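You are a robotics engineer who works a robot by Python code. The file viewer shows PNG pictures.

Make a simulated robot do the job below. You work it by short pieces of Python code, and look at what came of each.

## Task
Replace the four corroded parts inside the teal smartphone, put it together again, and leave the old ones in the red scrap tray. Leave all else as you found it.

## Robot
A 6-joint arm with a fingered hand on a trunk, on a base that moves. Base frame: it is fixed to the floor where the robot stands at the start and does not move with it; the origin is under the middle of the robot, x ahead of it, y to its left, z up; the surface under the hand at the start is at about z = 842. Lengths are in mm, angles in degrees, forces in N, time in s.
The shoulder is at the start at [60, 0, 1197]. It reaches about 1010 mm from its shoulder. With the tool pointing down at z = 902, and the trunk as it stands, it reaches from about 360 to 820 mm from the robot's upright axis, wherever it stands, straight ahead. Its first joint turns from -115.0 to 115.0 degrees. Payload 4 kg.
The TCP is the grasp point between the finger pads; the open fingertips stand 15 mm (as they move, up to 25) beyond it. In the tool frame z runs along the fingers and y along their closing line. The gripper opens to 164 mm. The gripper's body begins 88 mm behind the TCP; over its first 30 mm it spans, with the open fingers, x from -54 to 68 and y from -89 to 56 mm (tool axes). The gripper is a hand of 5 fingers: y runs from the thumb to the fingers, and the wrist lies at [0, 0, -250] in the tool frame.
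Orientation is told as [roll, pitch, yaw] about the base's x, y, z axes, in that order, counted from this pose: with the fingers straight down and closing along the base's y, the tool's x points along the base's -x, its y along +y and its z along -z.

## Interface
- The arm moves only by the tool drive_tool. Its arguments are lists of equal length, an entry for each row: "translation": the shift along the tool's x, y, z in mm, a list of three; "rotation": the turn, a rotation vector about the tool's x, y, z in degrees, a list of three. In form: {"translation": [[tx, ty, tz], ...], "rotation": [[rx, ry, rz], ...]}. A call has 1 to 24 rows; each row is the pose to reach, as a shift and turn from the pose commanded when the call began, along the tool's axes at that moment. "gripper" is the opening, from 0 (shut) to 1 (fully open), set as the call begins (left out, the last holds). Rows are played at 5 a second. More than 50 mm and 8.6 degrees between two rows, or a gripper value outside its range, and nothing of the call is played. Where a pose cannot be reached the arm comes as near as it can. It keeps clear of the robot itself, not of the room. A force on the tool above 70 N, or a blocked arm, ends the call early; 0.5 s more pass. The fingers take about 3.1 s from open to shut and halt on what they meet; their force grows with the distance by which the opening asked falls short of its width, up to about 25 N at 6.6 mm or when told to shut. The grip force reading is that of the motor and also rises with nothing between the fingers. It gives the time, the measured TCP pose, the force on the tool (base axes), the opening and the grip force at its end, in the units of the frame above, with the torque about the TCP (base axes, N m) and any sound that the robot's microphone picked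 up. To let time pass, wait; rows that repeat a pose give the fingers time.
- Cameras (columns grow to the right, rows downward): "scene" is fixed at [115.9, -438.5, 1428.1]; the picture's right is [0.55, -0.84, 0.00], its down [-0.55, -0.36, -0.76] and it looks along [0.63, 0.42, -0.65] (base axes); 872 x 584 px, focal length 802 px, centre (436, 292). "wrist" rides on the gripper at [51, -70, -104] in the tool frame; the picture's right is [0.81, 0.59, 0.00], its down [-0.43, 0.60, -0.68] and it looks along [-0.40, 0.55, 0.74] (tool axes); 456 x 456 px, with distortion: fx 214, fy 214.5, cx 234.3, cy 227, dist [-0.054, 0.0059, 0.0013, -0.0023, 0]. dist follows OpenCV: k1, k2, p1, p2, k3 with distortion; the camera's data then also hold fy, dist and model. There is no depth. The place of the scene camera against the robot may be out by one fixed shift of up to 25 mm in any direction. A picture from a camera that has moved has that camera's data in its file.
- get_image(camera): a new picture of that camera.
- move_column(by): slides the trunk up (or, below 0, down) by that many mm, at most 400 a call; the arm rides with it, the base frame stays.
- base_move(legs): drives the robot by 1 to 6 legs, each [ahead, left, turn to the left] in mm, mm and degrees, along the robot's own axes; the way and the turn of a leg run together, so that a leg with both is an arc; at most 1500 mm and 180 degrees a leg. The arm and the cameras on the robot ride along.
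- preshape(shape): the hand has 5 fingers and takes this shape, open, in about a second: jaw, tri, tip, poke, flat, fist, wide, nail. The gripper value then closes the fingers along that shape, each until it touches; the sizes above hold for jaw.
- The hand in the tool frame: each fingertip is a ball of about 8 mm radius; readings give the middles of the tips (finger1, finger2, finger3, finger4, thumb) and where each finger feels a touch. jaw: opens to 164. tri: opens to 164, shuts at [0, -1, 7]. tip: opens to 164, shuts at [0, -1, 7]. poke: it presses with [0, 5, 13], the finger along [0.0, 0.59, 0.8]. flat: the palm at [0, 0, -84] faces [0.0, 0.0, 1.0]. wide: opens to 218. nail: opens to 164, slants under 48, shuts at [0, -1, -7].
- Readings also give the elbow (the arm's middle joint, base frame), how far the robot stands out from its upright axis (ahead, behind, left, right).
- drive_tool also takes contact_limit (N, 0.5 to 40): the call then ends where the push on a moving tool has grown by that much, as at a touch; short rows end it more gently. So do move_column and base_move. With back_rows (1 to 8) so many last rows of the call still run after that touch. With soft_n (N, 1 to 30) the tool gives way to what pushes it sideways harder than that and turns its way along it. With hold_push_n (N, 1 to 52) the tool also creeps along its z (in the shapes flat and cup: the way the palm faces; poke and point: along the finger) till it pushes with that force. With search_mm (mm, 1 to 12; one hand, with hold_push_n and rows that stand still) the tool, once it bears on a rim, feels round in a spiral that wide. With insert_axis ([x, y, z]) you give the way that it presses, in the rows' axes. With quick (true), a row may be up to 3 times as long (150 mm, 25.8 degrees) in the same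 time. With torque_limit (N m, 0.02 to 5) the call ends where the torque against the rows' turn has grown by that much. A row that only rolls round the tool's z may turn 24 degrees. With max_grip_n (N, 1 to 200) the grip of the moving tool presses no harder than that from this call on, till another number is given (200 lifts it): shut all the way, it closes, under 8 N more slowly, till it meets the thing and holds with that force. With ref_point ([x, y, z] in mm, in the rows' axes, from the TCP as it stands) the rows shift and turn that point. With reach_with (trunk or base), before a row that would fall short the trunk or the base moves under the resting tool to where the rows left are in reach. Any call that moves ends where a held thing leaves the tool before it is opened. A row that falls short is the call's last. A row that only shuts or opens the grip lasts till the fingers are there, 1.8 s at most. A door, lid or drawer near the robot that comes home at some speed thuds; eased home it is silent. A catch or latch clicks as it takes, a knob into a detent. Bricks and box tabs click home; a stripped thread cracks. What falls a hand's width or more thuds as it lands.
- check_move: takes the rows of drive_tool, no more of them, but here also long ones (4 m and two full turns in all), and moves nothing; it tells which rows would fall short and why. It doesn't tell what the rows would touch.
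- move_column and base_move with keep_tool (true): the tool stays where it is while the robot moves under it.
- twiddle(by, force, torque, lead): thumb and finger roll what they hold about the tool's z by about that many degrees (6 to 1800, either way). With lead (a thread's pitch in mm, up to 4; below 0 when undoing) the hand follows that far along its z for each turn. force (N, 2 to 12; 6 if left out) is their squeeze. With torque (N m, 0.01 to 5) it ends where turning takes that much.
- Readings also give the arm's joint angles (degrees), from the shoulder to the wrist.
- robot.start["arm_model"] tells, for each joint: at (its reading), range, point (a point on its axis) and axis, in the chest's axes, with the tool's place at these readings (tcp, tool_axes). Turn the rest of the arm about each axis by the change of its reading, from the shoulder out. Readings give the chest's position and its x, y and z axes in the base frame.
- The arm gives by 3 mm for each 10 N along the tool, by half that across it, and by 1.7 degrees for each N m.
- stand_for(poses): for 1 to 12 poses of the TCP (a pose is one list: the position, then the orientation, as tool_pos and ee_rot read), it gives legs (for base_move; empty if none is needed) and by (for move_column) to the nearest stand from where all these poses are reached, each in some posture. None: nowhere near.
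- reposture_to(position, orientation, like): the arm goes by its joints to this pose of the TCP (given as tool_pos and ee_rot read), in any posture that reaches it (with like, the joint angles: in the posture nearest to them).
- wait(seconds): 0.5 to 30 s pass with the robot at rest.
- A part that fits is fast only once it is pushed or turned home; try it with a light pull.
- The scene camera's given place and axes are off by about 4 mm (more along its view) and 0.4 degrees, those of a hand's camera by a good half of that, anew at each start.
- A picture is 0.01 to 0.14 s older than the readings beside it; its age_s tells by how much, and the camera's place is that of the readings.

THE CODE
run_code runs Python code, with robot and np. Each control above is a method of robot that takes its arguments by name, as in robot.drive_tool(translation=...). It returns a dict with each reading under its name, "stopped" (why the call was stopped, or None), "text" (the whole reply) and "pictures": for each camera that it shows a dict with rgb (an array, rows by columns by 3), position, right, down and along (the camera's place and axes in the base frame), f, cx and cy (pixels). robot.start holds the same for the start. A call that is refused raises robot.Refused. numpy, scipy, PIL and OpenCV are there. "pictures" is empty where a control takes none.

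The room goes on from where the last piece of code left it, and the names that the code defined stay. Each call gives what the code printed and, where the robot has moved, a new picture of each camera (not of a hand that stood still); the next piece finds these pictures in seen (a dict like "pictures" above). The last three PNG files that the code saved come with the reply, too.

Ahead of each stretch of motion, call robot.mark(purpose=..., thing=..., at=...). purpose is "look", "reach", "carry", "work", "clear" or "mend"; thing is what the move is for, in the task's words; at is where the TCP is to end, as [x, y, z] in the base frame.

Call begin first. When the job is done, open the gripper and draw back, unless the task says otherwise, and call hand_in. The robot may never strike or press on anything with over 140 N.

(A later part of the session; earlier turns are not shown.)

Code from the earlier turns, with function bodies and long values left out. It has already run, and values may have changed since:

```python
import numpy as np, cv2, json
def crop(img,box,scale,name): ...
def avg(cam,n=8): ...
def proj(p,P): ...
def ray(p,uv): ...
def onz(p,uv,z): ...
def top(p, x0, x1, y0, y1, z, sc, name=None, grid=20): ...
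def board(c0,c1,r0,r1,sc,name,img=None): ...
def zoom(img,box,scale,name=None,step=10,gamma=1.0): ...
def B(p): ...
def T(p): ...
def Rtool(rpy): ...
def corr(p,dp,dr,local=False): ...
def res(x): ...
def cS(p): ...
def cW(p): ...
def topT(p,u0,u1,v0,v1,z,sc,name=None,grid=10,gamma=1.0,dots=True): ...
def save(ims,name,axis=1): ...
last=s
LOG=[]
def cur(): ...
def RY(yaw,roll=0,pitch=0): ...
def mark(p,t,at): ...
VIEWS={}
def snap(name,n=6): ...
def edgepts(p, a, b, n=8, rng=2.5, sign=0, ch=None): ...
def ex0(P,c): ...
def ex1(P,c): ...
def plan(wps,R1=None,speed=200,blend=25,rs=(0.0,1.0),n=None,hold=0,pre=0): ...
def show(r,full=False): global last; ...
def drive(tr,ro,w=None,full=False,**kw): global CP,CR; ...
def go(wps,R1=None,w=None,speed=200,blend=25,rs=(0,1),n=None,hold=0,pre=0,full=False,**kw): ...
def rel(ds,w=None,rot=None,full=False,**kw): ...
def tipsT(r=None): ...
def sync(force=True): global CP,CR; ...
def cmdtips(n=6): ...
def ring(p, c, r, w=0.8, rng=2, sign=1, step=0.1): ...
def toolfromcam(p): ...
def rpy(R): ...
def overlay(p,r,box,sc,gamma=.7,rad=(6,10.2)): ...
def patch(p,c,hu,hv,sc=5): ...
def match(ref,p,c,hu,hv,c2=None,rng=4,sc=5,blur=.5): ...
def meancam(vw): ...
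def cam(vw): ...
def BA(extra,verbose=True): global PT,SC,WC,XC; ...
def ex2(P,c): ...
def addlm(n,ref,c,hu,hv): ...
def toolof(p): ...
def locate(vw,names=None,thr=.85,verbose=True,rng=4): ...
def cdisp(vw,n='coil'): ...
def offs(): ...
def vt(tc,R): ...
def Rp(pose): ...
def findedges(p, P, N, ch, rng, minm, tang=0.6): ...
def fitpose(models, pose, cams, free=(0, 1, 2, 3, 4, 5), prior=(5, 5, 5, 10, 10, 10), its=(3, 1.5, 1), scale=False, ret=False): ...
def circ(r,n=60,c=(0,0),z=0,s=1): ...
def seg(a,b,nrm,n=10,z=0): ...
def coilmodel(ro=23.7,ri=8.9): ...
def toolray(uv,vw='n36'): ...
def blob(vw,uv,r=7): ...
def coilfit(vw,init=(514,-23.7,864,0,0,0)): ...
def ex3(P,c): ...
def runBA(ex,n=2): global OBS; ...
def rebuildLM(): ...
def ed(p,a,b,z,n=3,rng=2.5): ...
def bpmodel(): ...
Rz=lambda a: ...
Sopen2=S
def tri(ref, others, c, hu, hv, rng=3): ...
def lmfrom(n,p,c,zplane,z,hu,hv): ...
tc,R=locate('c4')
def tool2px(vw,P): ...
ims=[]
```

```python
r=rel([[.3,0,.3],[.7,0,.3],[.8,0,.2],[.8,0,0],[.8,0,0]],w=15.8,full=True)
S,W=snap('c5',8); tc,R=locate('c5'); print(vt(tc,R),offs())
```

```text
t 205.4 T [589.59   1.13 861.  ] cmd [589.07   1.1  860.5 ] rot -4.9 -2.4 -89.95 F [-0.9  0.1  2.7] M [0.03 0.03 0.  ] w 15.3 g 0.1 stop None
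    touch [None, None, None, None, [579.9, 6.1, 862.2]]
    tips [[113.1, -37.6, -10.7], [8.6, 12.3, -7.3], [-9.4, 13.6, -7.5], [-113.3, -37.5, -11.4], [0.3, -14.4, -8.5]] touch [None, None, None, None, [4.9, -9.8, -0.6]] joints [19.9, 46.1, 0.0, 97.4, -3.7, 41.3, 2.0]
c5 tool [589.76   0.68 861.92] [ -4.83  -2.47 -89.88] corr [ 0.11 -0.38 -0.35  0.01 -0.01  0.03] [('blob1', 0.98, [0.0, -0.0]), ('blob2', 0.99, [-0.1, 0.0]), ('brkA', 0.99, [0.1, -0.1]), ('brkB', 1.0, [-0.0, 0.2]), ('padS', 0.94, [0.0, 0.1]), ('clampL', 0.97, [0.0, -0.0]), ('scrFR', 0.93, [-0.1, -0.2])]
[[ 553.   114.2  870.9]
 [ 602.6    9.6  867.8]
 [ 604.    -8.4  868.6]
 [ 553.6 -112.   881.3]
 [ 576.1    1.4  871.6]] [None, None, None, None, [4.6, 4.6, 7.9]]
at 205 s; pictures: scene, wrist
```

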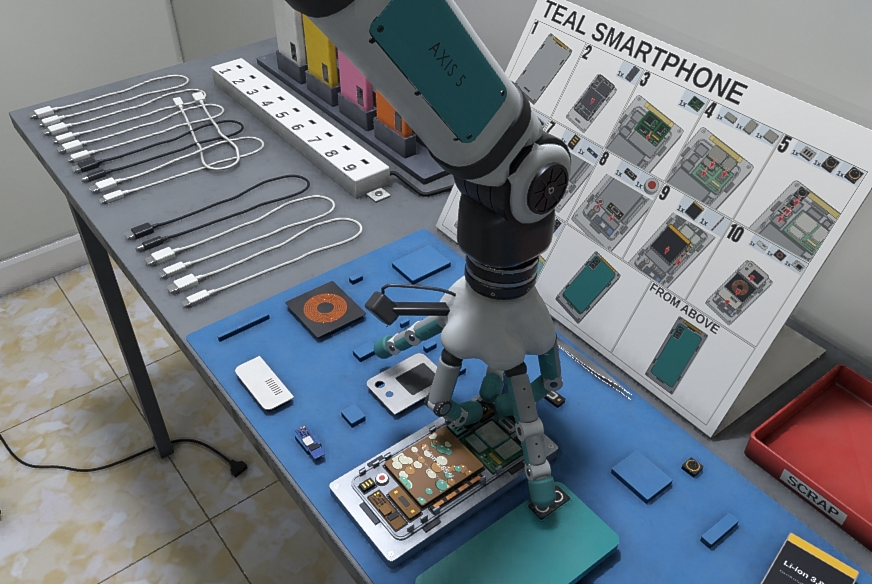

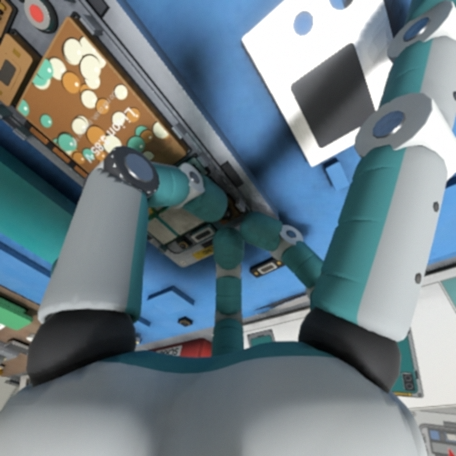

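```python
r=rel([[-.7,0,.4],[-1.5,0,.3],[-1.6,0,-.4],[-1.6,0,-1.0],[-1.6,0,-1.4],[-1.6,0,-1.4]],full=True)
S,W=snap('c6',8); tc,R=locate('c6'); print(vt(tc,R),offs())
```

```text
t 206.7 T [588.73   1.15 861.5 ] cmd [587.47   1.1  859.1 ] rot -4.9 -2.4 -89.95 F [0.  0.5 5.3] M [-0.02  0.03 -0.03] w 15.3 g 0.0 stop None
    touch [None, None, None, None, [574.3, 4.0, 862.7]]
    tips [[113.1, -37.6, -10.7], [8.6, 12.3, -7.3], [-9.4, 13.6, -7.5], [-113.3, -37.5, -11.4], [-0.1, -16.1, -9.0]] touch [None, None, None, None, [2.8, -14.5, -0.1]] joints [19.9, 46.0, 0.0, 97.7, -3.7, 41.2, 2.0]
c6 tool [587.97   0.71 861.49] [ -4.94  -2.32 -89.88] corr [-0.96 -0.1   0.58 -0.02 -0.02 -0.01] [('blob1', 0.98, [0.1, -0.0]), ('blob2', 0.99, [-0.1, -0.0]), ('brkA', 1.0, [-0.1, -0.3]), ('brkB', 1.0, [-0.1, -0.0]), ('padS', 0.85, [0.1, 0.3]), ('clampL', 0.97, [0.1, 0.1]), ('scrFR', 0.93, [-0.1, 0.1])]
[[ 551.2  114.2  870.8]
 [ 600.8    9.6  867.4]
 [ 602.2   -8.4  868.2]
 [ 551.8 -112.   880.7]
 [ 572.7    1.   871.8]] [None, None, None, None, [2.9, 1.6, 8.9]]
at 207 s; pictures: scene, wrist
```

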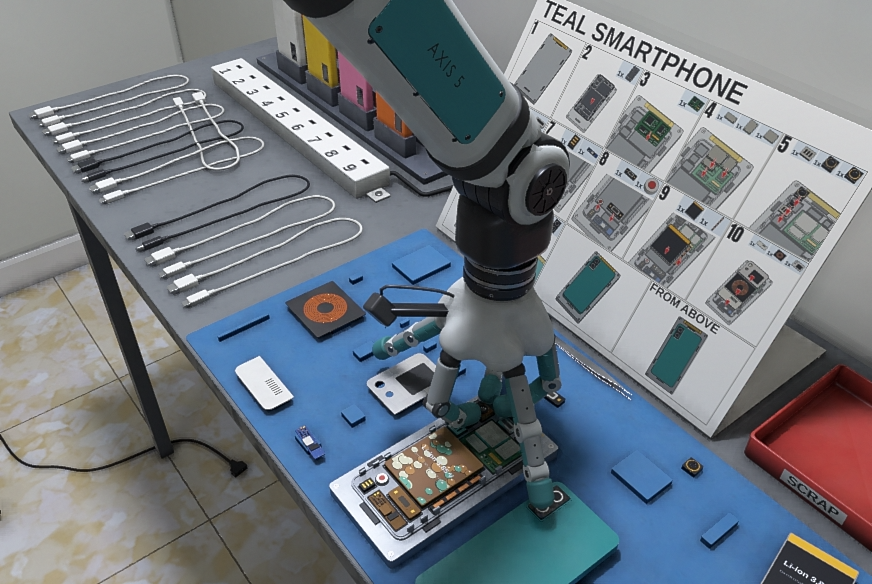

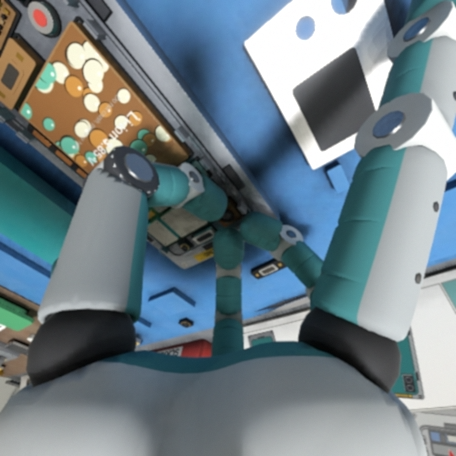

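```python
ims=[]
for vw in ['c4','c5','c6']:
    W=VIEWS[vw][1]; im=zoom(W['rgb'],(140,150,270,270),5,None,step=10,gamma=.7)
    ims.append(im)
ims2=[]
for vw in ['c4','c5','c6']:
    W=VIEWS[vw][0]; im=zoom(W['rgb'],(440,375,505,435),10,None,step=10,gamma=.6)
    ims2.append(im)
save([np.concatenate(ims,1),np.concatenate(ims2,1)],'a.png',0)
for L in LOG:
    t=L.get('touch')
    if t and L['time']>75:
        for i in (1,2,4):
            if t[i] is not None and L['fingertips'][i][2]<-4:
                f=np.array(L['fingertips'][i]); o=np.array(t[i])-f; n=-f[:2]/np.linalg.norm(f[:2]) if i!=4 else np.array([0,1.])
                if i==1: n=np.array([-.588,-.809])
                if i==2: n=np.array([.588,-.809])
                print(L['time'],i,'w',L['width'],'g',L['grasp_force'],'Fz',L['force'][2],'z',f[2],'lead %.1f side %.1f down %.1f'%(o[:2]@n,o[0]*n[1]-o[1]*n[0],o[2]),L['ee_rot'][:2])
```

```text
130.0 1 w 85.2 g 5.1 Fz 2.7 z -9.0 lead 4.2 side -3.7 down 5.8 [-5.4, -0.1]
130.0 2 w 85.2 g 5.1 Fz 2.7 z -7.7 lead 5.5 side 3.9 down 5.9 [-5.4, -0.1]
131.8 1 w 84.8 g 4.5 Fz 1.7 z -8.1 lead 3.5 side -2.8 down 6.0 [-2.9, 0.2]
131.8 2 w 84.8 g 4.5 Fz 1.7 z -7.7 lead 4.3 side 4.3 down 5.6 [-2.9, 0.2]
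133.2 1 w 85.0 g 5.3 Fz 0.1 z -7.8 lead 3.2 side -3.6 down 5.8 [-2.8, 0.2]
133.2 2 w 85.0 g 5.3 Fz 0.1 z -7.7 lead 2.9 side 2.6 down 5.9 [-2.8, 0.2]
134.7 1 w 86.6 g 4.7 Fz -0.6 z -7.8 lead 3.4 side -3.7 down 6.5 [-2.7, 0.2]
134.7 2 w 86.6 g 4.7 Fz -0.6 z -7.7 lead 2.3 side 3.9 down 5.6 [-2.7, 0.2]
137.8 1 w 85.8 g 3.3 Fz -0.6 z -7.9 lead 3.4 side -4.0 down 5.9 [-2.8, 0.2]
137.8 2 w 85.8 g 3.3 Fz -0.6 z -7.8 lead 3.5 side 3.2 down 5.4 [-2.8, 0.2]
139.7 1 w 86.5 g 2.4 Fz 1.7 z -7.9 lead 4.1 side -3.6 down 5.6 [-3.4, -0.2]
139.7 2 w 86.5 g 2.4 Fz 1.7 z -7.8 lead 3.7 side 3.6 down 5.5 [-3.4, -0.2]
149.2 2 w 38.5 g 0.1 Fz 0.5 z -8.1 lead 4.3 side 5.3 down 7.5 [1.7, 0.1]
150.7 1 w 28.2 g 3.5 Fz 1.8 z -8.2 lead 5.4 side -2.8 down 6.3 [0.4, -0.1]
150.7 2 w 28.2 g 3.5 Fz 1.8 z -8.2 lead 2.4 side 4.3 down 7.3 [0.4, -0.1]
150.7 4 w 28.2 g 3.5 Fz 1.8 z -8.5 lead 4.6 side -0.2 down 6.7 [0.4, -0.1]
152.6 1 w 27.6 g 3.3 Fz -0.6 z -8.0 lead 3.2 side -4.4 down 5.7 [0.3, -0.1]
152.6 2 w 27.6 g 3.3 Fz -0.6 z -7.7 lead 4.1 side 3.4 down 5.8 [0.3, -0.1]
152.6 4 w 27.6 g 3.3 Fz -0.6 z -8.5 lead 4.1 side 1.2 down 7.7 [0.3, -0.1]
155.5 1 w 26.2 g 3.4 Fz -1.0 z -8.0 lead 4.4 side -3.6 down 6.2 [-0.1, -0.2]
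155.5 2 w 26.2 g 3.4 Fz -1.0 z -7.7 lead 4.8 side 3.5 down 5.8 [-0.1, -0.2]
155.5 4 w 26.2 g 3.4 Fz -1.0 z -7.2 lead 4.4 side -2.2 down 6.5 [-0.1, -0.2]
157.6 1 w 27.8 g 3.9 Fz 0.5 z -8.0 lead 3.5 side -3.3 down 6.8 [-0.1, -0.1]
157.6 2 w 27.8 g 3.9 Fz 0.5 z -7.7 lead 3.2 side 2.7 down 5.6 [-0.1, -0.1]
157.6 4 w 27.8 g 3.9 Fz 0.5 z -7.8 lead 4.7 side -1.9 down 5.8 [-0.1, -0.1]
172.3 1 w 20.8 g 4.9 Fz 0.9 z -7.6 lead 3.9 side -3.6 down 5.9 [-3.0, 0.1]
172.3 2 w 20.8 g 4.9 Fz 0.9 z -7.6 lead 3.1 side 3.5 down 6.7 [-3.0, 0.1]
184.0 1 w 50.9 g 4.4 Fz 3.7 z -5.9 lead 4.4 side -2.6 down 5.1 [-3.0, 0.1]
184.0 2 w 50.9 g 4.4 Fz 3.7 z -5.4 lead 4.7 side 3.6 down 5.5 [-3.0, 0.1]
184.0 4 w 50.9 g 4.4 Fz 3.7 z -5.5 lead 3.8 side 0.2 down 7.6 [-3.0, 0.1]
185.2 1 w 49.9 g 4.4 Fz 4.9 z -4.7 lead 3.9 side -3.7 down 5.6 [-0.6, 0.3]
185.2 2 w 49.9 g 4.4 Fz 4.9 z -6.4 lead 2.1 side 3.9 down 6.5 [-0.6, 0.3]
185.2 4 w 49.9 g 4.4 Fz 4.9 z -6.2 lead 1.8 side 2.3 down 7.7 [-0.6, 0.3]
187.7 1 w 50.1 g 4.6 Fz 0.7 z -4.7 lead 3.6 side -3.2 down 4.9 [-0.5, 0.4]
187.7 2 w 50.1 g 4.6 Fz 0.7 z -6.2 lead 2.5 side 2.7 down 6.4 [-0.5, 0.4]
187.7 4 w 50.1 g 4.6 Fz 0.7 z -6.2 lead 1.9 side 0.9 down 7.5 [-0.5, 0.4]
191.7 1 w 50.1 g 4.7 Fz 0.4 z -4.7 lead 3.6 side -4.6 down 4.2 [0.3, 0.1]
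191.7 2 w 50.1 g 4.7 Fz 0.4 z -6.2 lead 4.0 side 3.0 down 6.2 [0.3, 0.1]
191.7 4 w 50.1 g 4.7 Fz 0.4 z -6.2 lead 2.2 side 1.4 down 7.1 [0.3, 0.1]
193.3 1 w 50.1 g 4.4 Fz -0.6 z -4.7 lead 2.0 side -3.4 down 4.4 [0.3, 0.1]
193.3 2 w 50.1 g 4.4 Fz -0.6 z -5.2 lead 3.1 side 3.2 down 5.5 [0.3, 0.1]
193.3 4 w 50.1 g 4.4 Fz -0.6 z -6.2 lead 2.3 side 1.6 down 7.4 [0.3, 0.1]
193.9 1 w 50.1 g 4.5 Fz 0.3 z -4.7 lead 2.8 side -2.8 down 5.1 [0.3, 0.1]
193.9 2 w 50.1 g 4.5 Fz 0.3 z -5.2 lead 4.2 side 2.9 down 4.5 [0.3, 0.1]
193.9 4 w 50.1 g 4.5 Fz 0.3 z -6.2 lead 2.4 side 2.1 down 7.7 [0.3, 0.1]
204.2 4 w 18.0 g 0.0 Fz 0.2 z -7.9 lead 4.4 side 4.6 down 8.2 [-4.9, -2.4]
205.4 4 w 15.3 g 0.1 Fz 2.7 z -8.5 lead 4.6 side 4.6 down 7.9 [-4.9, -2.4]
206.7 4 w 15.3 g 0.0 Fz 5.3 z -9.0 lead 1.6 side 2.9 down 8.9 [-4.9, -2.4]
at 207 s; pictures: a.png
```

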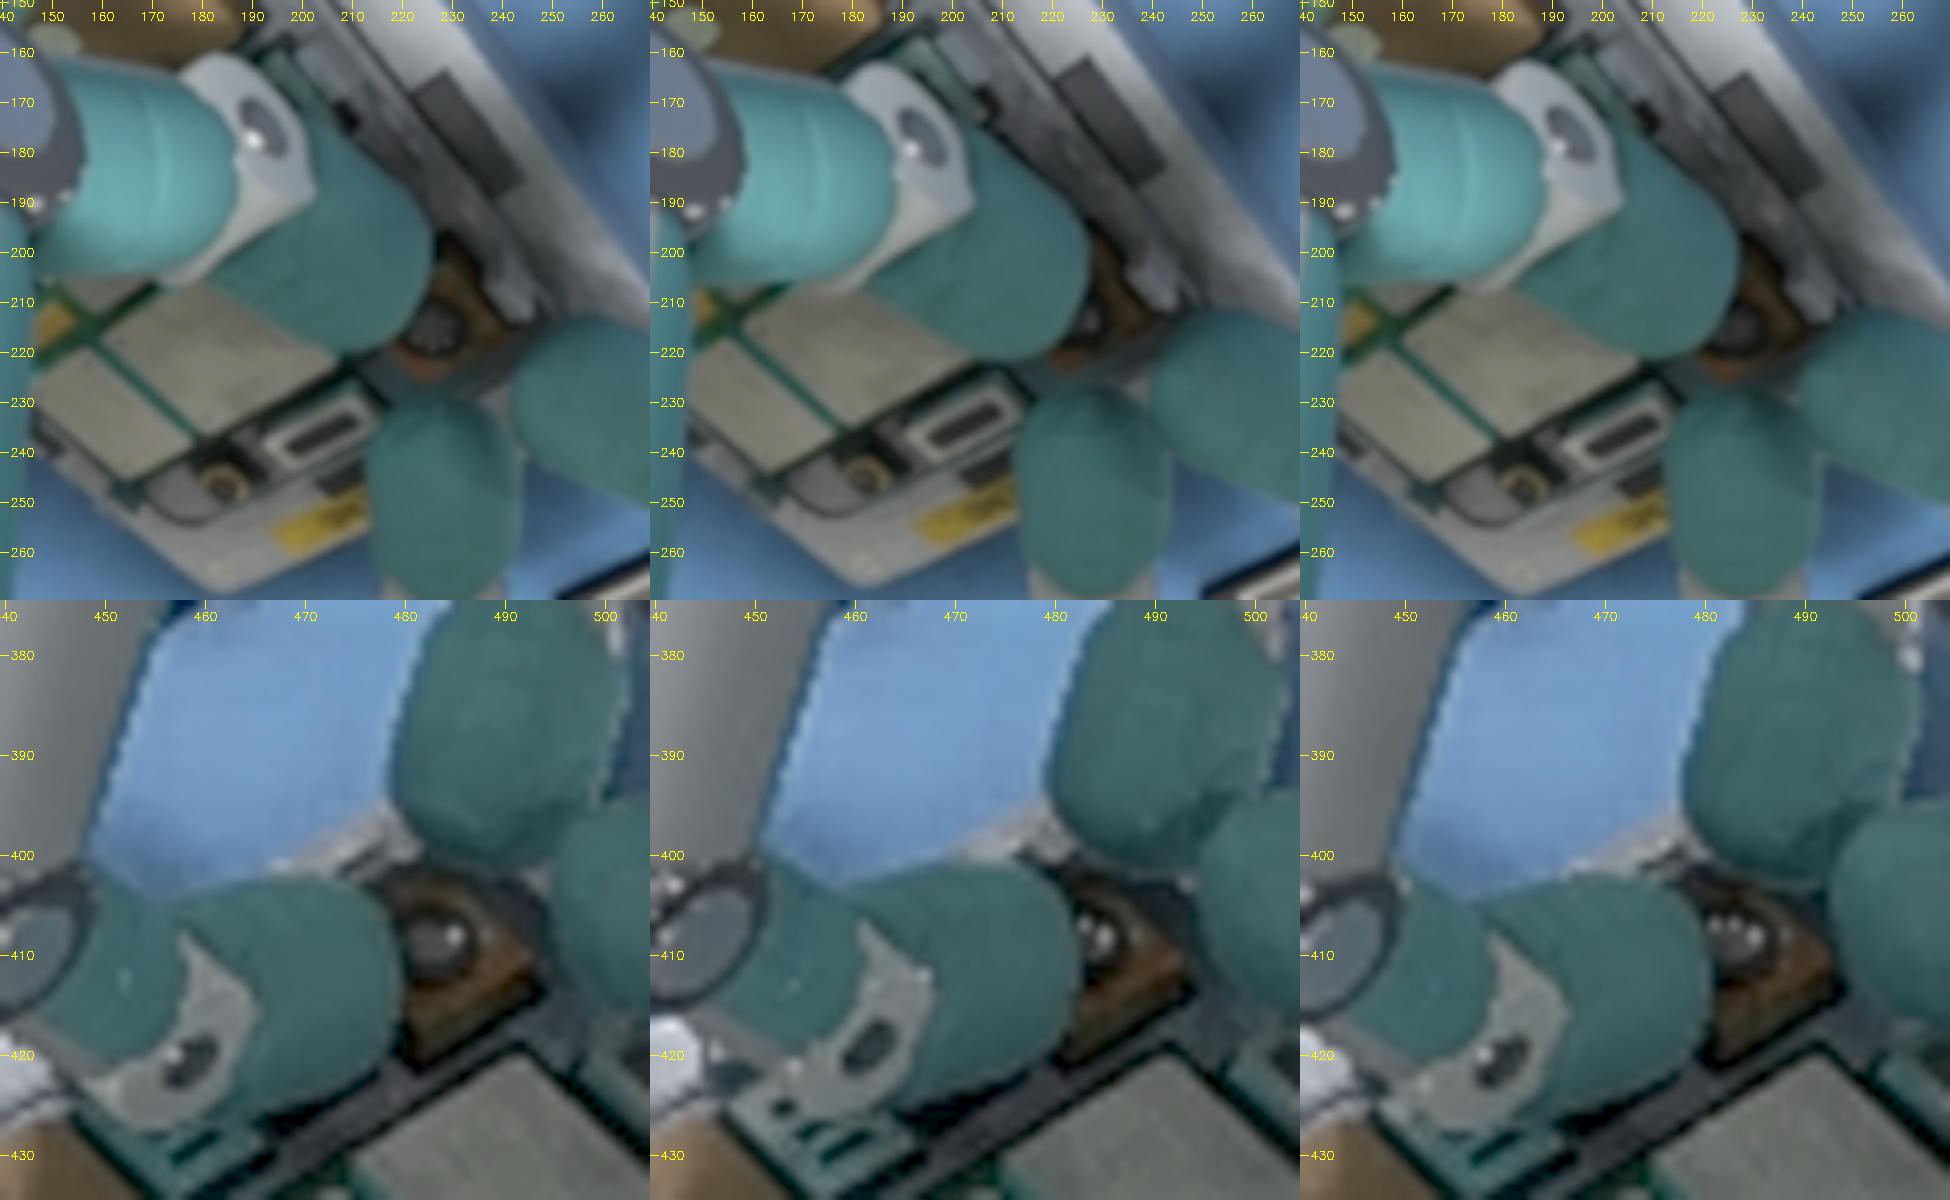

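```python
r=go([[586.3,1.3,859.4]],RY(-90.3,-.3,8),w=14.3,n=4,hold=3,max_grip_n=3,full=True)
S,W=snap('c7',8); tc,R=locate('c7'); print(vt(tc,R),offs())
def vtouch(tc,R): return [None if t is None else (tc+T(R@np.array(t))).round(1).tolist() for t in (last.get('touch') or [])]
print(vtouch(tc,R))
```

```text
t 208.2 T [587.12   0.91 862.2 ] cmd [586.3   1.3 859.4] rot -8.2 0.2 -90.15 F [ 2.2 -0.7  3.3] M [-0.    0.03  0.  ] w 14.4 g 0.1 stop None
    {'mean force': [2.76, -0.59, 4.78]}
    touch [None, [594.4, 6.9, 864.3], [595.9, -6.8, 862.4], None, [573.8, -0.2, 864.6]]
    tips [[113.1, -37.6, -10.7], [9.1, 12.5, -6.7], [-8.5, 12.6, -8.9], [-113.3, -37.5, -11.4], [-0.3, -14.5, -7.1]] touch [None, [6.0, 6.9, -3.1], [-7.7, 8.7, -1.5], None, [-1.1, -13.5, -0.5]] joints [21.0, 47.6, 0.0, 94.9, -0.1, 45.7, -1.9]
c7 tool [586.59   0.76 861.21] [ -8.16   0.27 -90.05] corr [ 0.09  0.39 -0.66  0.    0.04  0.01] [('blob1', 0.98, [0.0, 0.1]), ('blob2', 0.99, [0.0, 0.0]), ('brkA', 1.0, [-0.1, -0.1]), ('brkB', 1.0, [-0.2, -0.0]), ('padS', 0.87, [0.2, 0.4]), ('clampL', 0.97, [0.2, -0.5]), ('scrFR', 0.9, [-0.2, -0.0])]
[[ 551.   113.8  877.7]
 [ 599.9    9.8  866.1]
 [ 600.3   -7.8  868.2]
 [ 551.  -112.6  877.3]
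 [ 573.2    0.4  870.3]] [None, [-3.1, -5.6, 3.6], [0.8, -3.9, 7.4], None, [-0.8, 1.0, 6.6]]
[None, [593.9, 6.7, 863.3], [595.4, -6.9, 861.4], None, [573.3, -0.3, 863.6]]
at 208 s; pictures: scene, wrist
```

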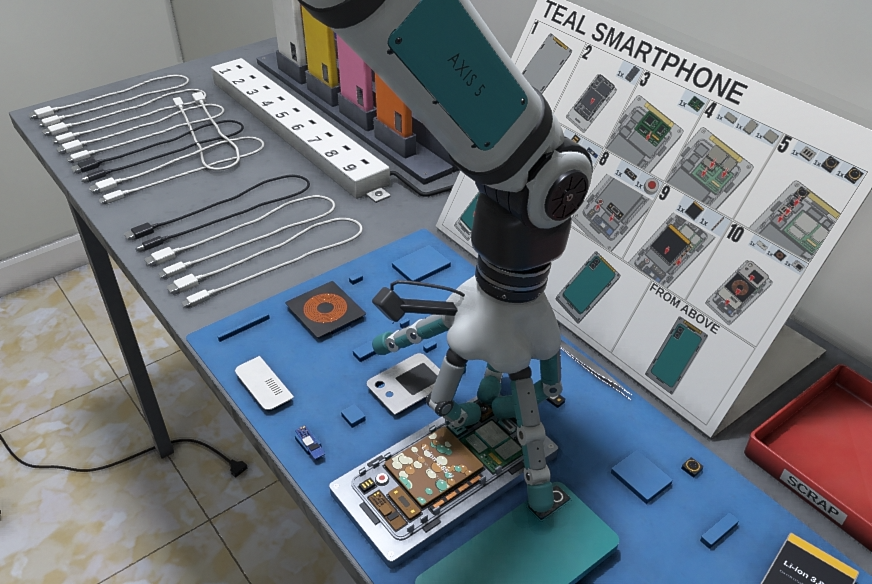

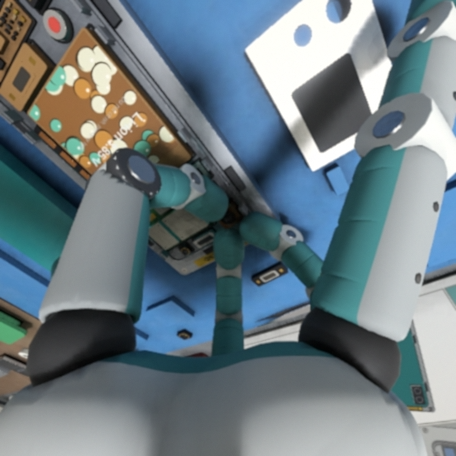

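```python
mark('work','corroded rear camera',[587.4,0.8,860.3])
r=rel([[.4,0,-.35],[.8,0,-.7],[.8,0,-.7]],rot=[[0,1.5,0],[0,3,0],[0,3,0]],full=True)
r=rel([[0,0,-.2]]*5,w=8,max_grip_n=3.5,full=True)
S,W=snap('c8',8); tc,R=locate('c8'); print(vt(tc,R),offs()); print(vtouch(tc,R))
a=zoom(W['rgb'],(140,150,270,270),5,None,step=10,gamma=.7); b=zoom(S['rgb'],(440,375,505,435),10,None,step=10,gamma=.6)
save([a,b],'a.png')
```

```text
t 209.3 T [588.04   1.02 860.6 ] cmd [587.1   1.3 858.7] rot -11.0 0.1 -90.05 F [ 1.7 -1.4  4.7] M [-0.04 -0.04  0.01] w 15.0 g 0.0 stop None
    touch [None, [600.5, 3.4, 857.8], [599.2, -8.2, 859.1], None, [575.8, -2.7, 861.5]]
    tips [[113.1, -37.6, -10.7], [7.7, 12.0, -7.6], [-9.8, 12.0, -8.2], [-113.3, -37.5, -11.4], [0.0, -15.4, -7.1]] touch [None, [2.4, 12.8, 0.4], [-9.2, 11.2, -0.7], None, [-3.7, -12.2, 1.4]] joints [20.9, 49.3, 0.0, 91.7, -0.3, 49.9, -1.7]
t 210.8 T [588.33   0.8  860.4 ] cmd [587.1   1.3 858.5] rot -11.0 0.1 -90.05 F [ 3.4 -0.3  3.6] M [-0.06 -0.05 -0.03] w 14.1 g 3.7 stop None
    {'mean force': [2.95, -0.51, 3.13]}
    touch [None, [598.2, 5.9, 859.6], [597.2, -6.6, 859.7], None, [579.7, 0.7, 862.9]]
    tips [[100.6, -32.0, 0.1], [8.4, 11.6, -7.6], [-8.6, 11.1, -7.3], [-101.3, -31.7, -0.4], [-0.7, -14.0, -7.8]] touch [None, [5.1, 9.8, -1.1], [-7.4, 8.9, -1.0], None, [-0.1, -8.9, -0.8]] joints [20.9, 49.3, 0.0, 91.8, -0.3, 49.8, -1.7]
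c8 tool [587.86   0.89 860.56] [-11.07   0.13 -90.07] corr [ 0.51  0.23 -0.13  0.01  0.03 -0.03] [('blob1', 0.98, [-0.0, 0.2]), ('blob2', 0.99, [-0.1, 0.0]), ('brkA', 0.97, [0.1, 0.0]), ('brkB', 1.0, [-0.1, 0.1]), ('clampL', 0.91, [0.3, -0.8]), ('scrFR', 0.94, [-0.1, -0.1])]
[[ 556.6  101.5  866.8]
 [ 600.7    9.3  865.8]
 [ 600.1   -7.7  865.6]
 [ 556.7 -100.4  866.8]
 [ 575.6    0.2  870.9]] [None, [-3.3, -1.8, 6.5], [1.2, -2.2, 6.3], None, [0.6, 5.1, 7.0]]
[None, [597.7, 6.0, 859.8], [596.8, -6.5, 859.8], None, [579.3, 0.8, 863.1]]
at 211 s; pictures: scene, wrist, a.png
```

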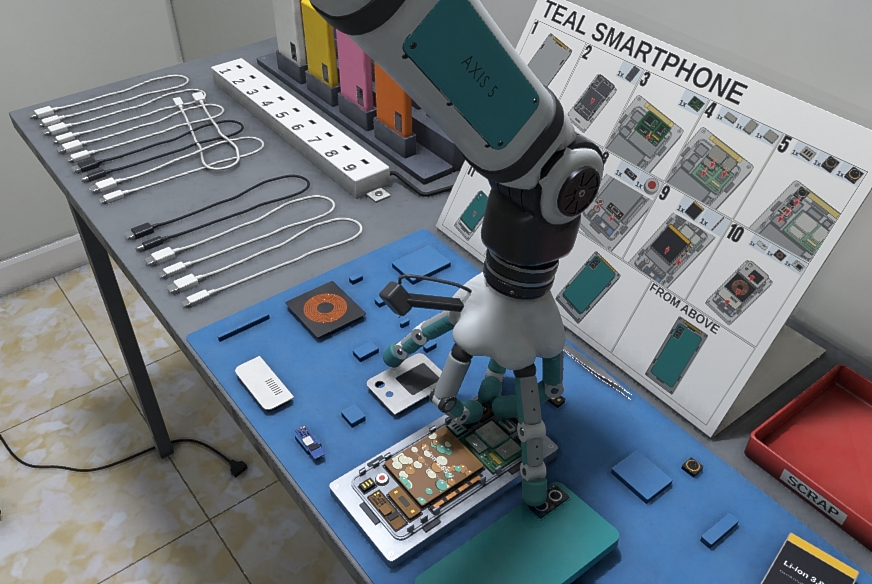

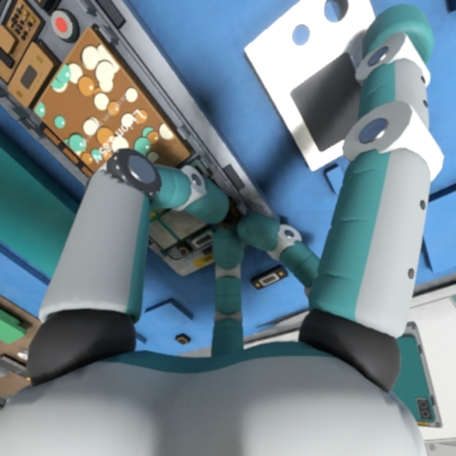

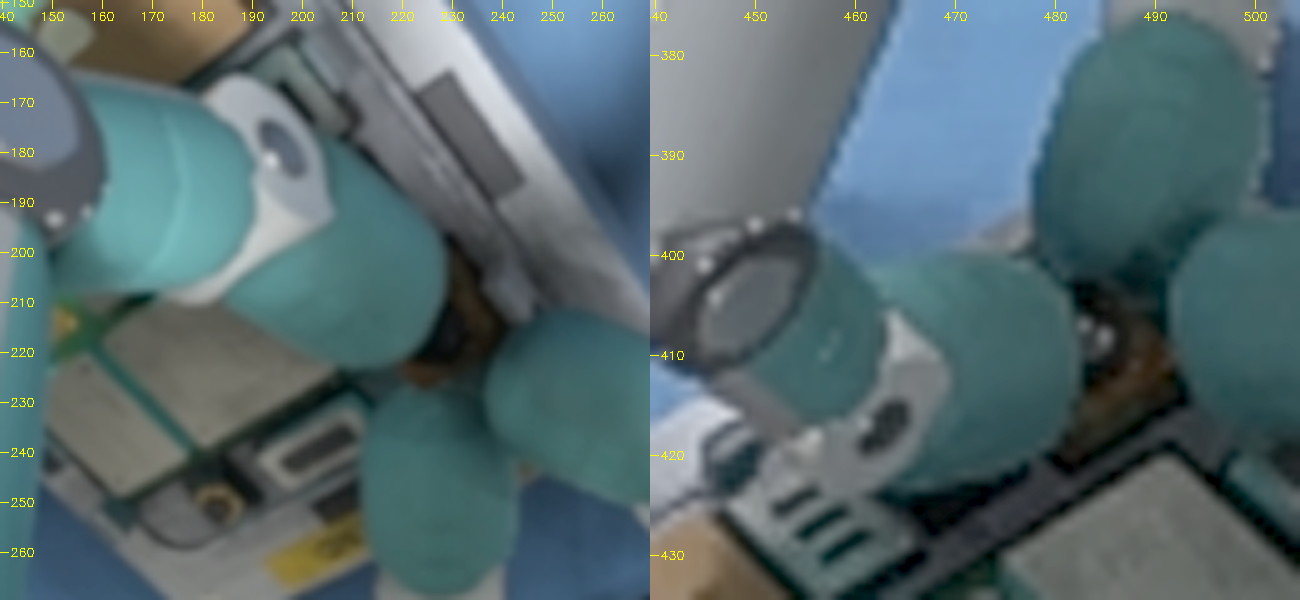

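```python
r=rel([[.4,0,0],[.7,0,.2],[.7,0,.7],[.7,0,1.3],[.7,0,2],[.7,0,2.7],[.7,0,3.5],[.7,0,4.5],[.7,0,6],[.7,0,8]],w=0,full=True)
S,W=snap('c9',8); tc,R=locate('c9'); print(vt(tc,R),offs()); print(vtouch(tc,R))
a=zoom(W['rgb'],(160,150,290,270),5,None,step=10,gamma=.7); b=zoom(S['rgb'],(450,370,515,430),10,None,step=10,gamma=.6)
save([a,b],'a.png')
```

```text
t 213.0 T [587.79   0.19 862.9 ] cmd [587.46   0.28 862.57] rot -11.1 0.1 -90.05 F [ 2.2 -0.6  1.1] M [ 0.   -0.03 -0.04] w 11.7 g 3.4 stop stopped in row 9: the held thing left the tool; the commanded pose is now the measured one
    {'stopped in row 9': 'the held thing left the tool; the commanded pose is now the measured one'}
    touch [None, [593.4, 7.8, 861.6], [593.4, -6.9, 861.9], None, None]
    tips [[100.2, -32.1, -0.9], [8.4, 11.6, -7.6], [-9.2, 11.0, -6.7], [-100.0, -32.3, -0.6], [0.7, -12.0, -8.3]] touch [None, [7.6, 5.7, 0.2], [-7.1, 5.7, -0.1], None, None] joints [20.9, 49.1, 0.0, 91.7, -0.3, 50.2, -1.7]
c9 tool [588.16   0.97 862.91] [-11.08   0.26 -90.03] corr [ 0.42  0.05 -0.65  0.03 -0.02  0.05] [('blob1', 0.98, [-0.1, 0.1]), ('blob2', 0.98, [-0.1, 0.0]), ('brkA', 0.97, [0.0, 0.1]), ('brkB', 1.0, [0.0, 0.2]), ('clampL', 0.9, [0.3, -0.8]), ('scrFR', 0.92, [-0.1, -0.3])]
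[[556.9 101.2 870.4]
 [601.    9.3 868.2]
 [600.2  -8.3 867.3]
 [556.5 -99.  869.3]
 [578.    1.6 873.4]] [None, [-0.8, -5.9, 7.8], [2.1, -5.3, 6.6], None, None]
[None, [593.7, 8.6, 861.6], [593.8, -6.1, 861.9], None, None]
at 222 s; pictures: scene, wrist, a.png
```

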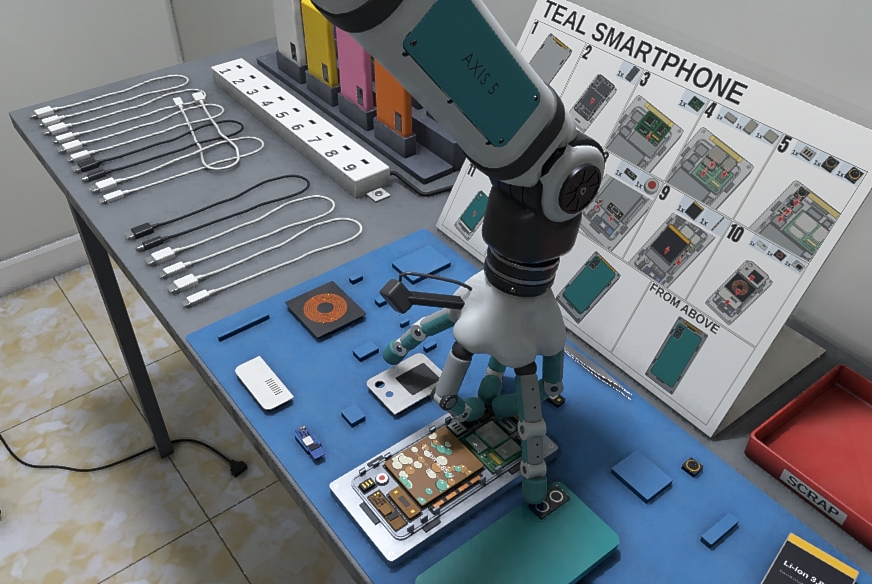

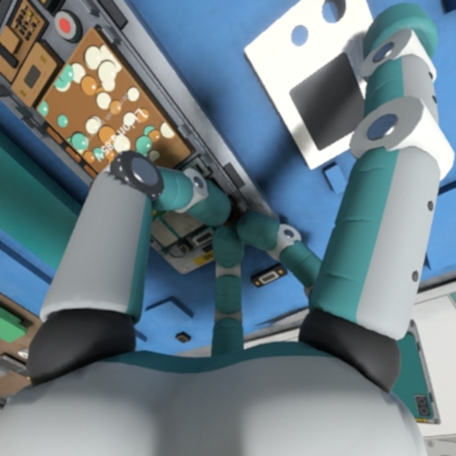

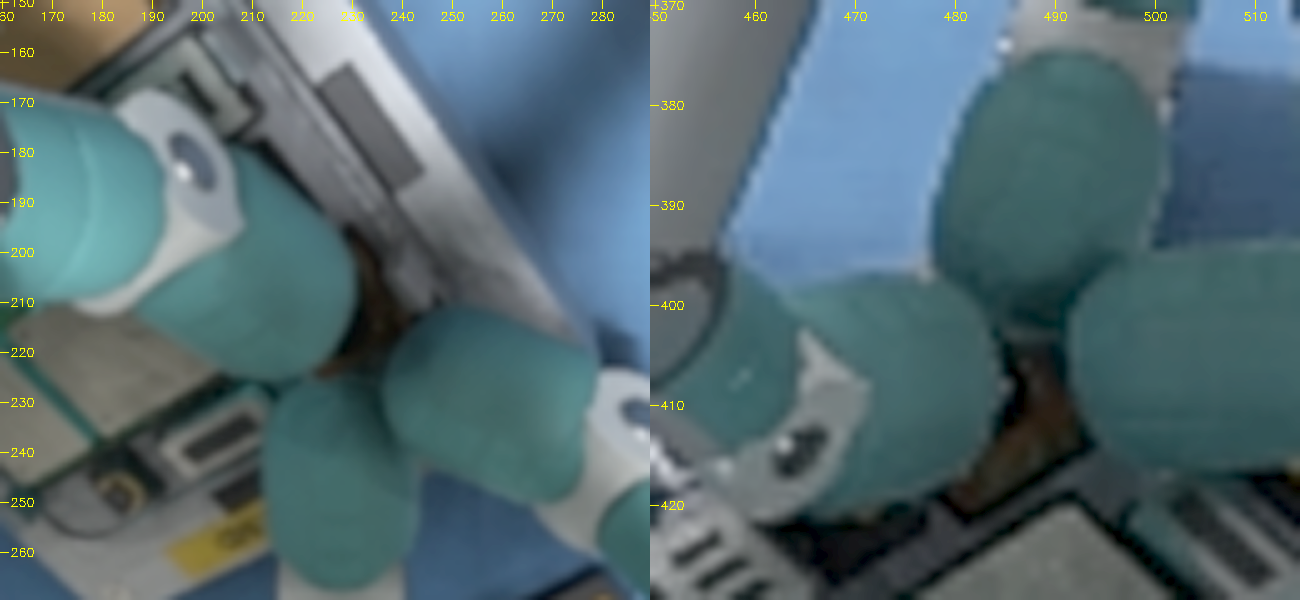

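```python
r=show(robot.wait(seconds=1.5),True)
# views of the left edge of the phone near the camera
P13=cam('br13')
ims=[topT(p,568,604,-20,24,862.5,14,None,grid=5,gamma=.6) for p in (Sopen2,cam('c1'),cam('c4'))]
ims2=[topT(p,568,604,-20,24,862.5,14,None,grid=5,gamma=.6) for p in (cam('br9'),cam('br8'),cam('br10'))]
save([np.concatenate(ims,1),np.concatenate(ims2,1)],'a.png',0)
for n,p in [('S',Sopen2),('c1',cam('c1')),('c4',cam('c4')),('br9',cam('br9')),('br8',cam('br8'))]:
    o=T(p['position']); d=np.array([586,11,862.5])-o; print(n,(d[:2]/-d[2]).round(2))
```

```text
t 225.6 T [588.02   0.16 862.7 ] cmd [587.46   0.28 862.57] rot -11.1 0.1 -90.05 F [ 2.1 -0.2  1.4] M [-0.01 -0.06  0.  ] w 11.6 g 4.1 stop None
    {'mean force': [2.33, -1.51, 1.08]}
    touch [None, [593.3, 7.7, 862.0], [593.9, -6.6, 860.9], None, None]
    tips [[100.2, -32.1, -0.9], [8.4, 11.6, -7.6], [-7.7, 10.9, -6.6], [-100.0, -32.3, -0.6], [0.7, -12.0, -8.3]] touch [None, [7.5, 5.3, -0.3], [-6.8, 6.1, 0.6], None, None] joints [20.9, 49.1, 0.0, 91.7, -0.3, 50.2, -1.7]
S [0.59 0.66]
c1 [ 0.48 -0.33]
c4 [ 0.52 -0.45]
br9 [ 0.62 -0.13]
br8 [ 0.7  -0.16]
at 226 s; pictures: scene, wrist, a.png
```

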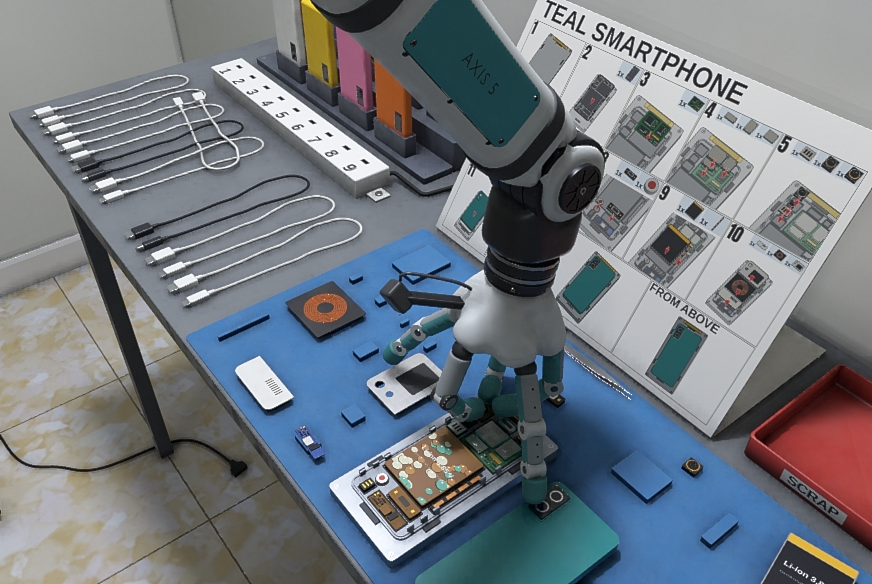

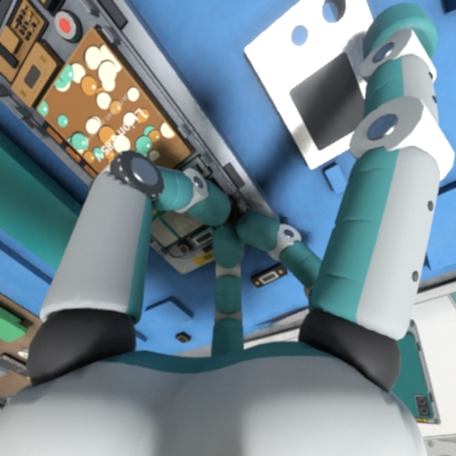

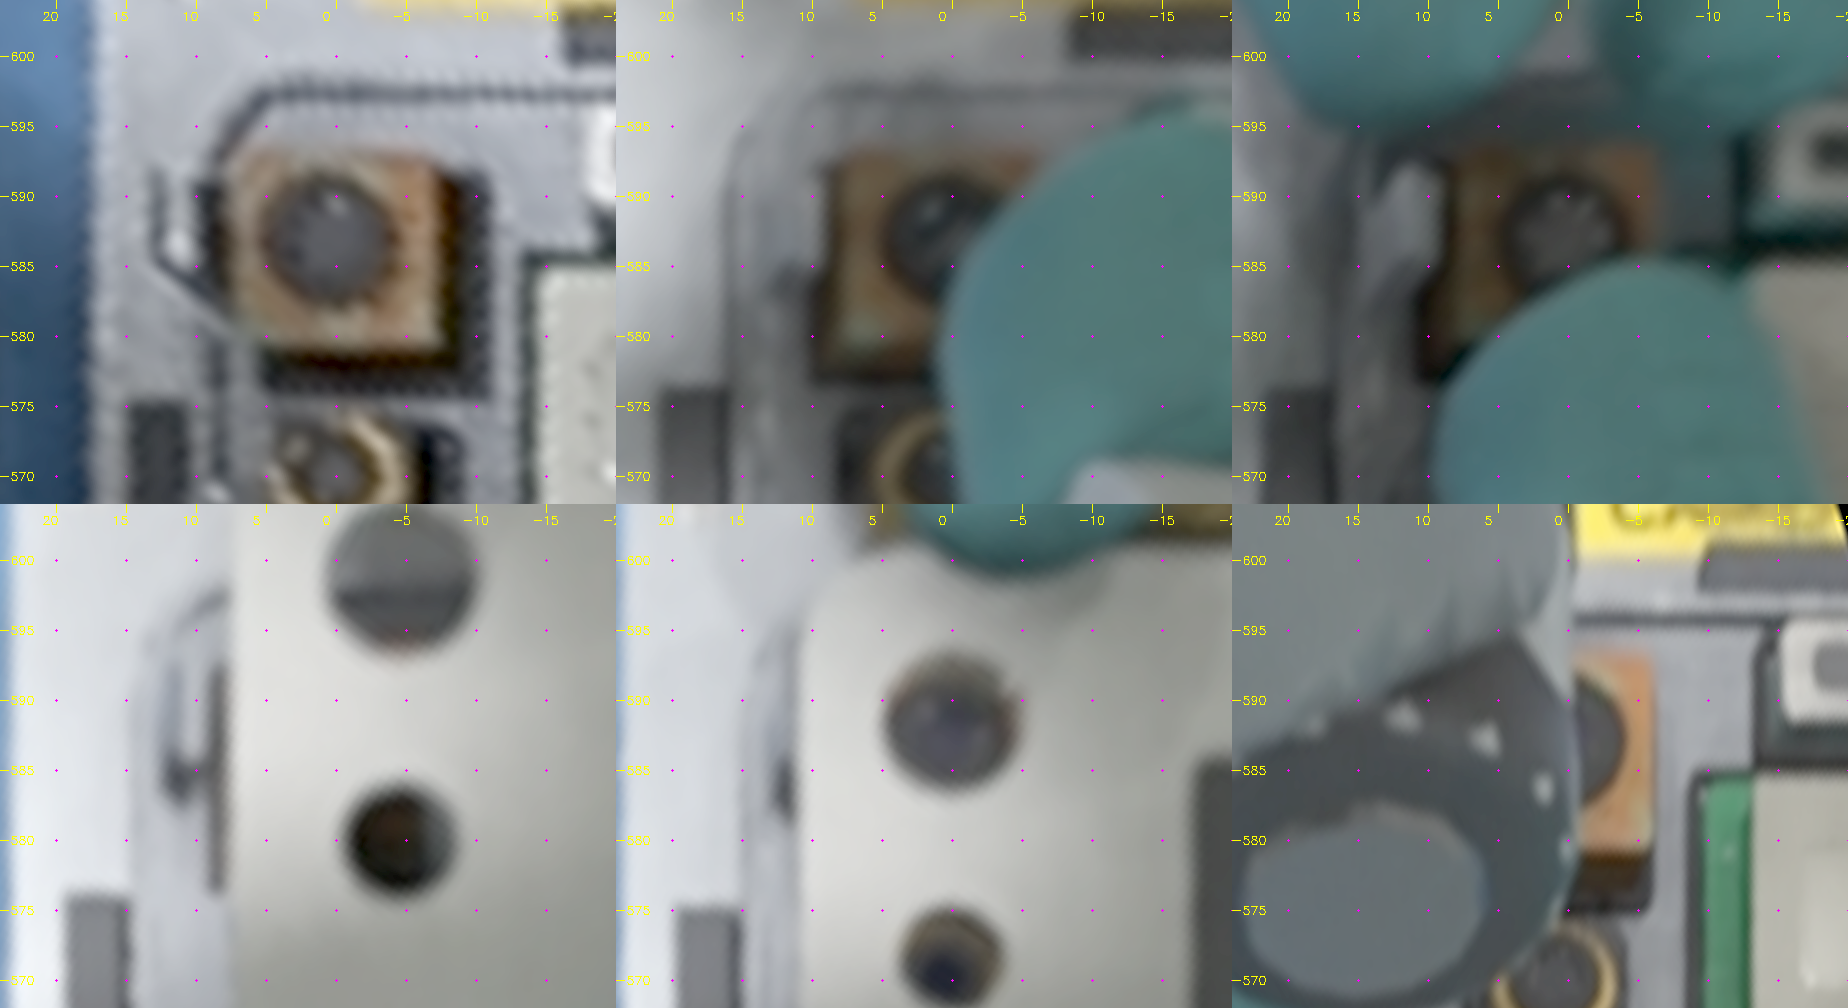

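```python
mark('mend','corroded rear camera',[587.8,0.9,862])
r=rel([[-.2,.3,-.7],[-.4,.5,-1.5]]+[[-.4,.5,-1.5]]*5,full=True)
S,W=snap('c10',8); tc,R=locate('c10',verbose=False); print(tc,vt(tc,R),vtouch(tc,R))
r=rel([[0,0,.6],[0,0,1.2],[0,0,1.7]]+[[0,0,1.7]]*5,full=True)
S,W=snap('c11',8); tc,R=locate('c11',verbose=False); print(tc,vt(tc,R),vtouch(tc,R))
```

```text
t 228.1 T [590.48   1.01 862.1 ] cmd [587.06   0.78 861.07] rot -11.0 0.1 -90.05 F [ 3.3 -1.4  2.9] M [-0.03  0.01  0.  ] w 11.7 g 3.2 stop None
    {'mean force': [3.13, -2.44, 2.1]}
    touch [None, [595.4, 6.8, 861.4], [596.7, -6.9, 860.9], None, None]
    tips [[100.2, -32.1, -0.9], [8.4, 11.6, -7.6], [-8.9, 10.9, -7.0], [-100.0, -32.3, -0.6], [0.7, -12.0, -8.3]] touch [None, [5.8, 5.0, -0.2], [-7.9, 6.3, 0.0], None, None] joints [20.9, 49.2, 0.0, 91.7, -0.3, 50.0, -1.6]
[588.28820945   1.27297363 861.61262326] [[557.1 101.5 868.7]
 [601.1   9.7 866.8]
 [600.3  -7.6 866.4]
 [556.6 -98.7 868.4]
 [578.1   2.  872.1]] [None, [593.2, 7.1, 860.8], [594.5, -6.6, 860.4], None, None]
t 239.7 T [588.29   1.53 862.7 ] cmd [587.06   0.78 862.77] rot -11.0 0.1 -90.05 F [ 3.6 -1.1 -1.2] M [0.04 0.04 0.03] w 11.6 g 3.3 stop None
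    {'mean force': [3.95, -1.71, -0.14]}
    touch [None, [593.4, 8.8, 861.9], [594.4, -5.6, 860.6], None, None]
    tips [[100.2, -32.1, -0.9], [8.4, 11.6, -7.6], [-8.0, 12.3, -6.9], [-100.0, -32.3, -0.6], [0.7, -12.0, -8.3]] touch [None, [7.3, 5.2, -0.2], [-7.1, 6.4, 0.9], None, None] joints [20.9, 49.0, 0.0, 91.9, -0.3, 50.0, -1.7]
[587.57518118   1.09846565 862.4864682 ] [[556.3 101.3 869.7]
 [600.4   9.5 867.7]
 [601.   -6.9 866.9]
 [555.9 -98.9 869.1]
 [577.4   1.8 872.9]] [None, [592.7, 8.4, 861.7], [593.7, -6.0, 860.4], None, None]
at 249 s; pictures: scene, wrist
```

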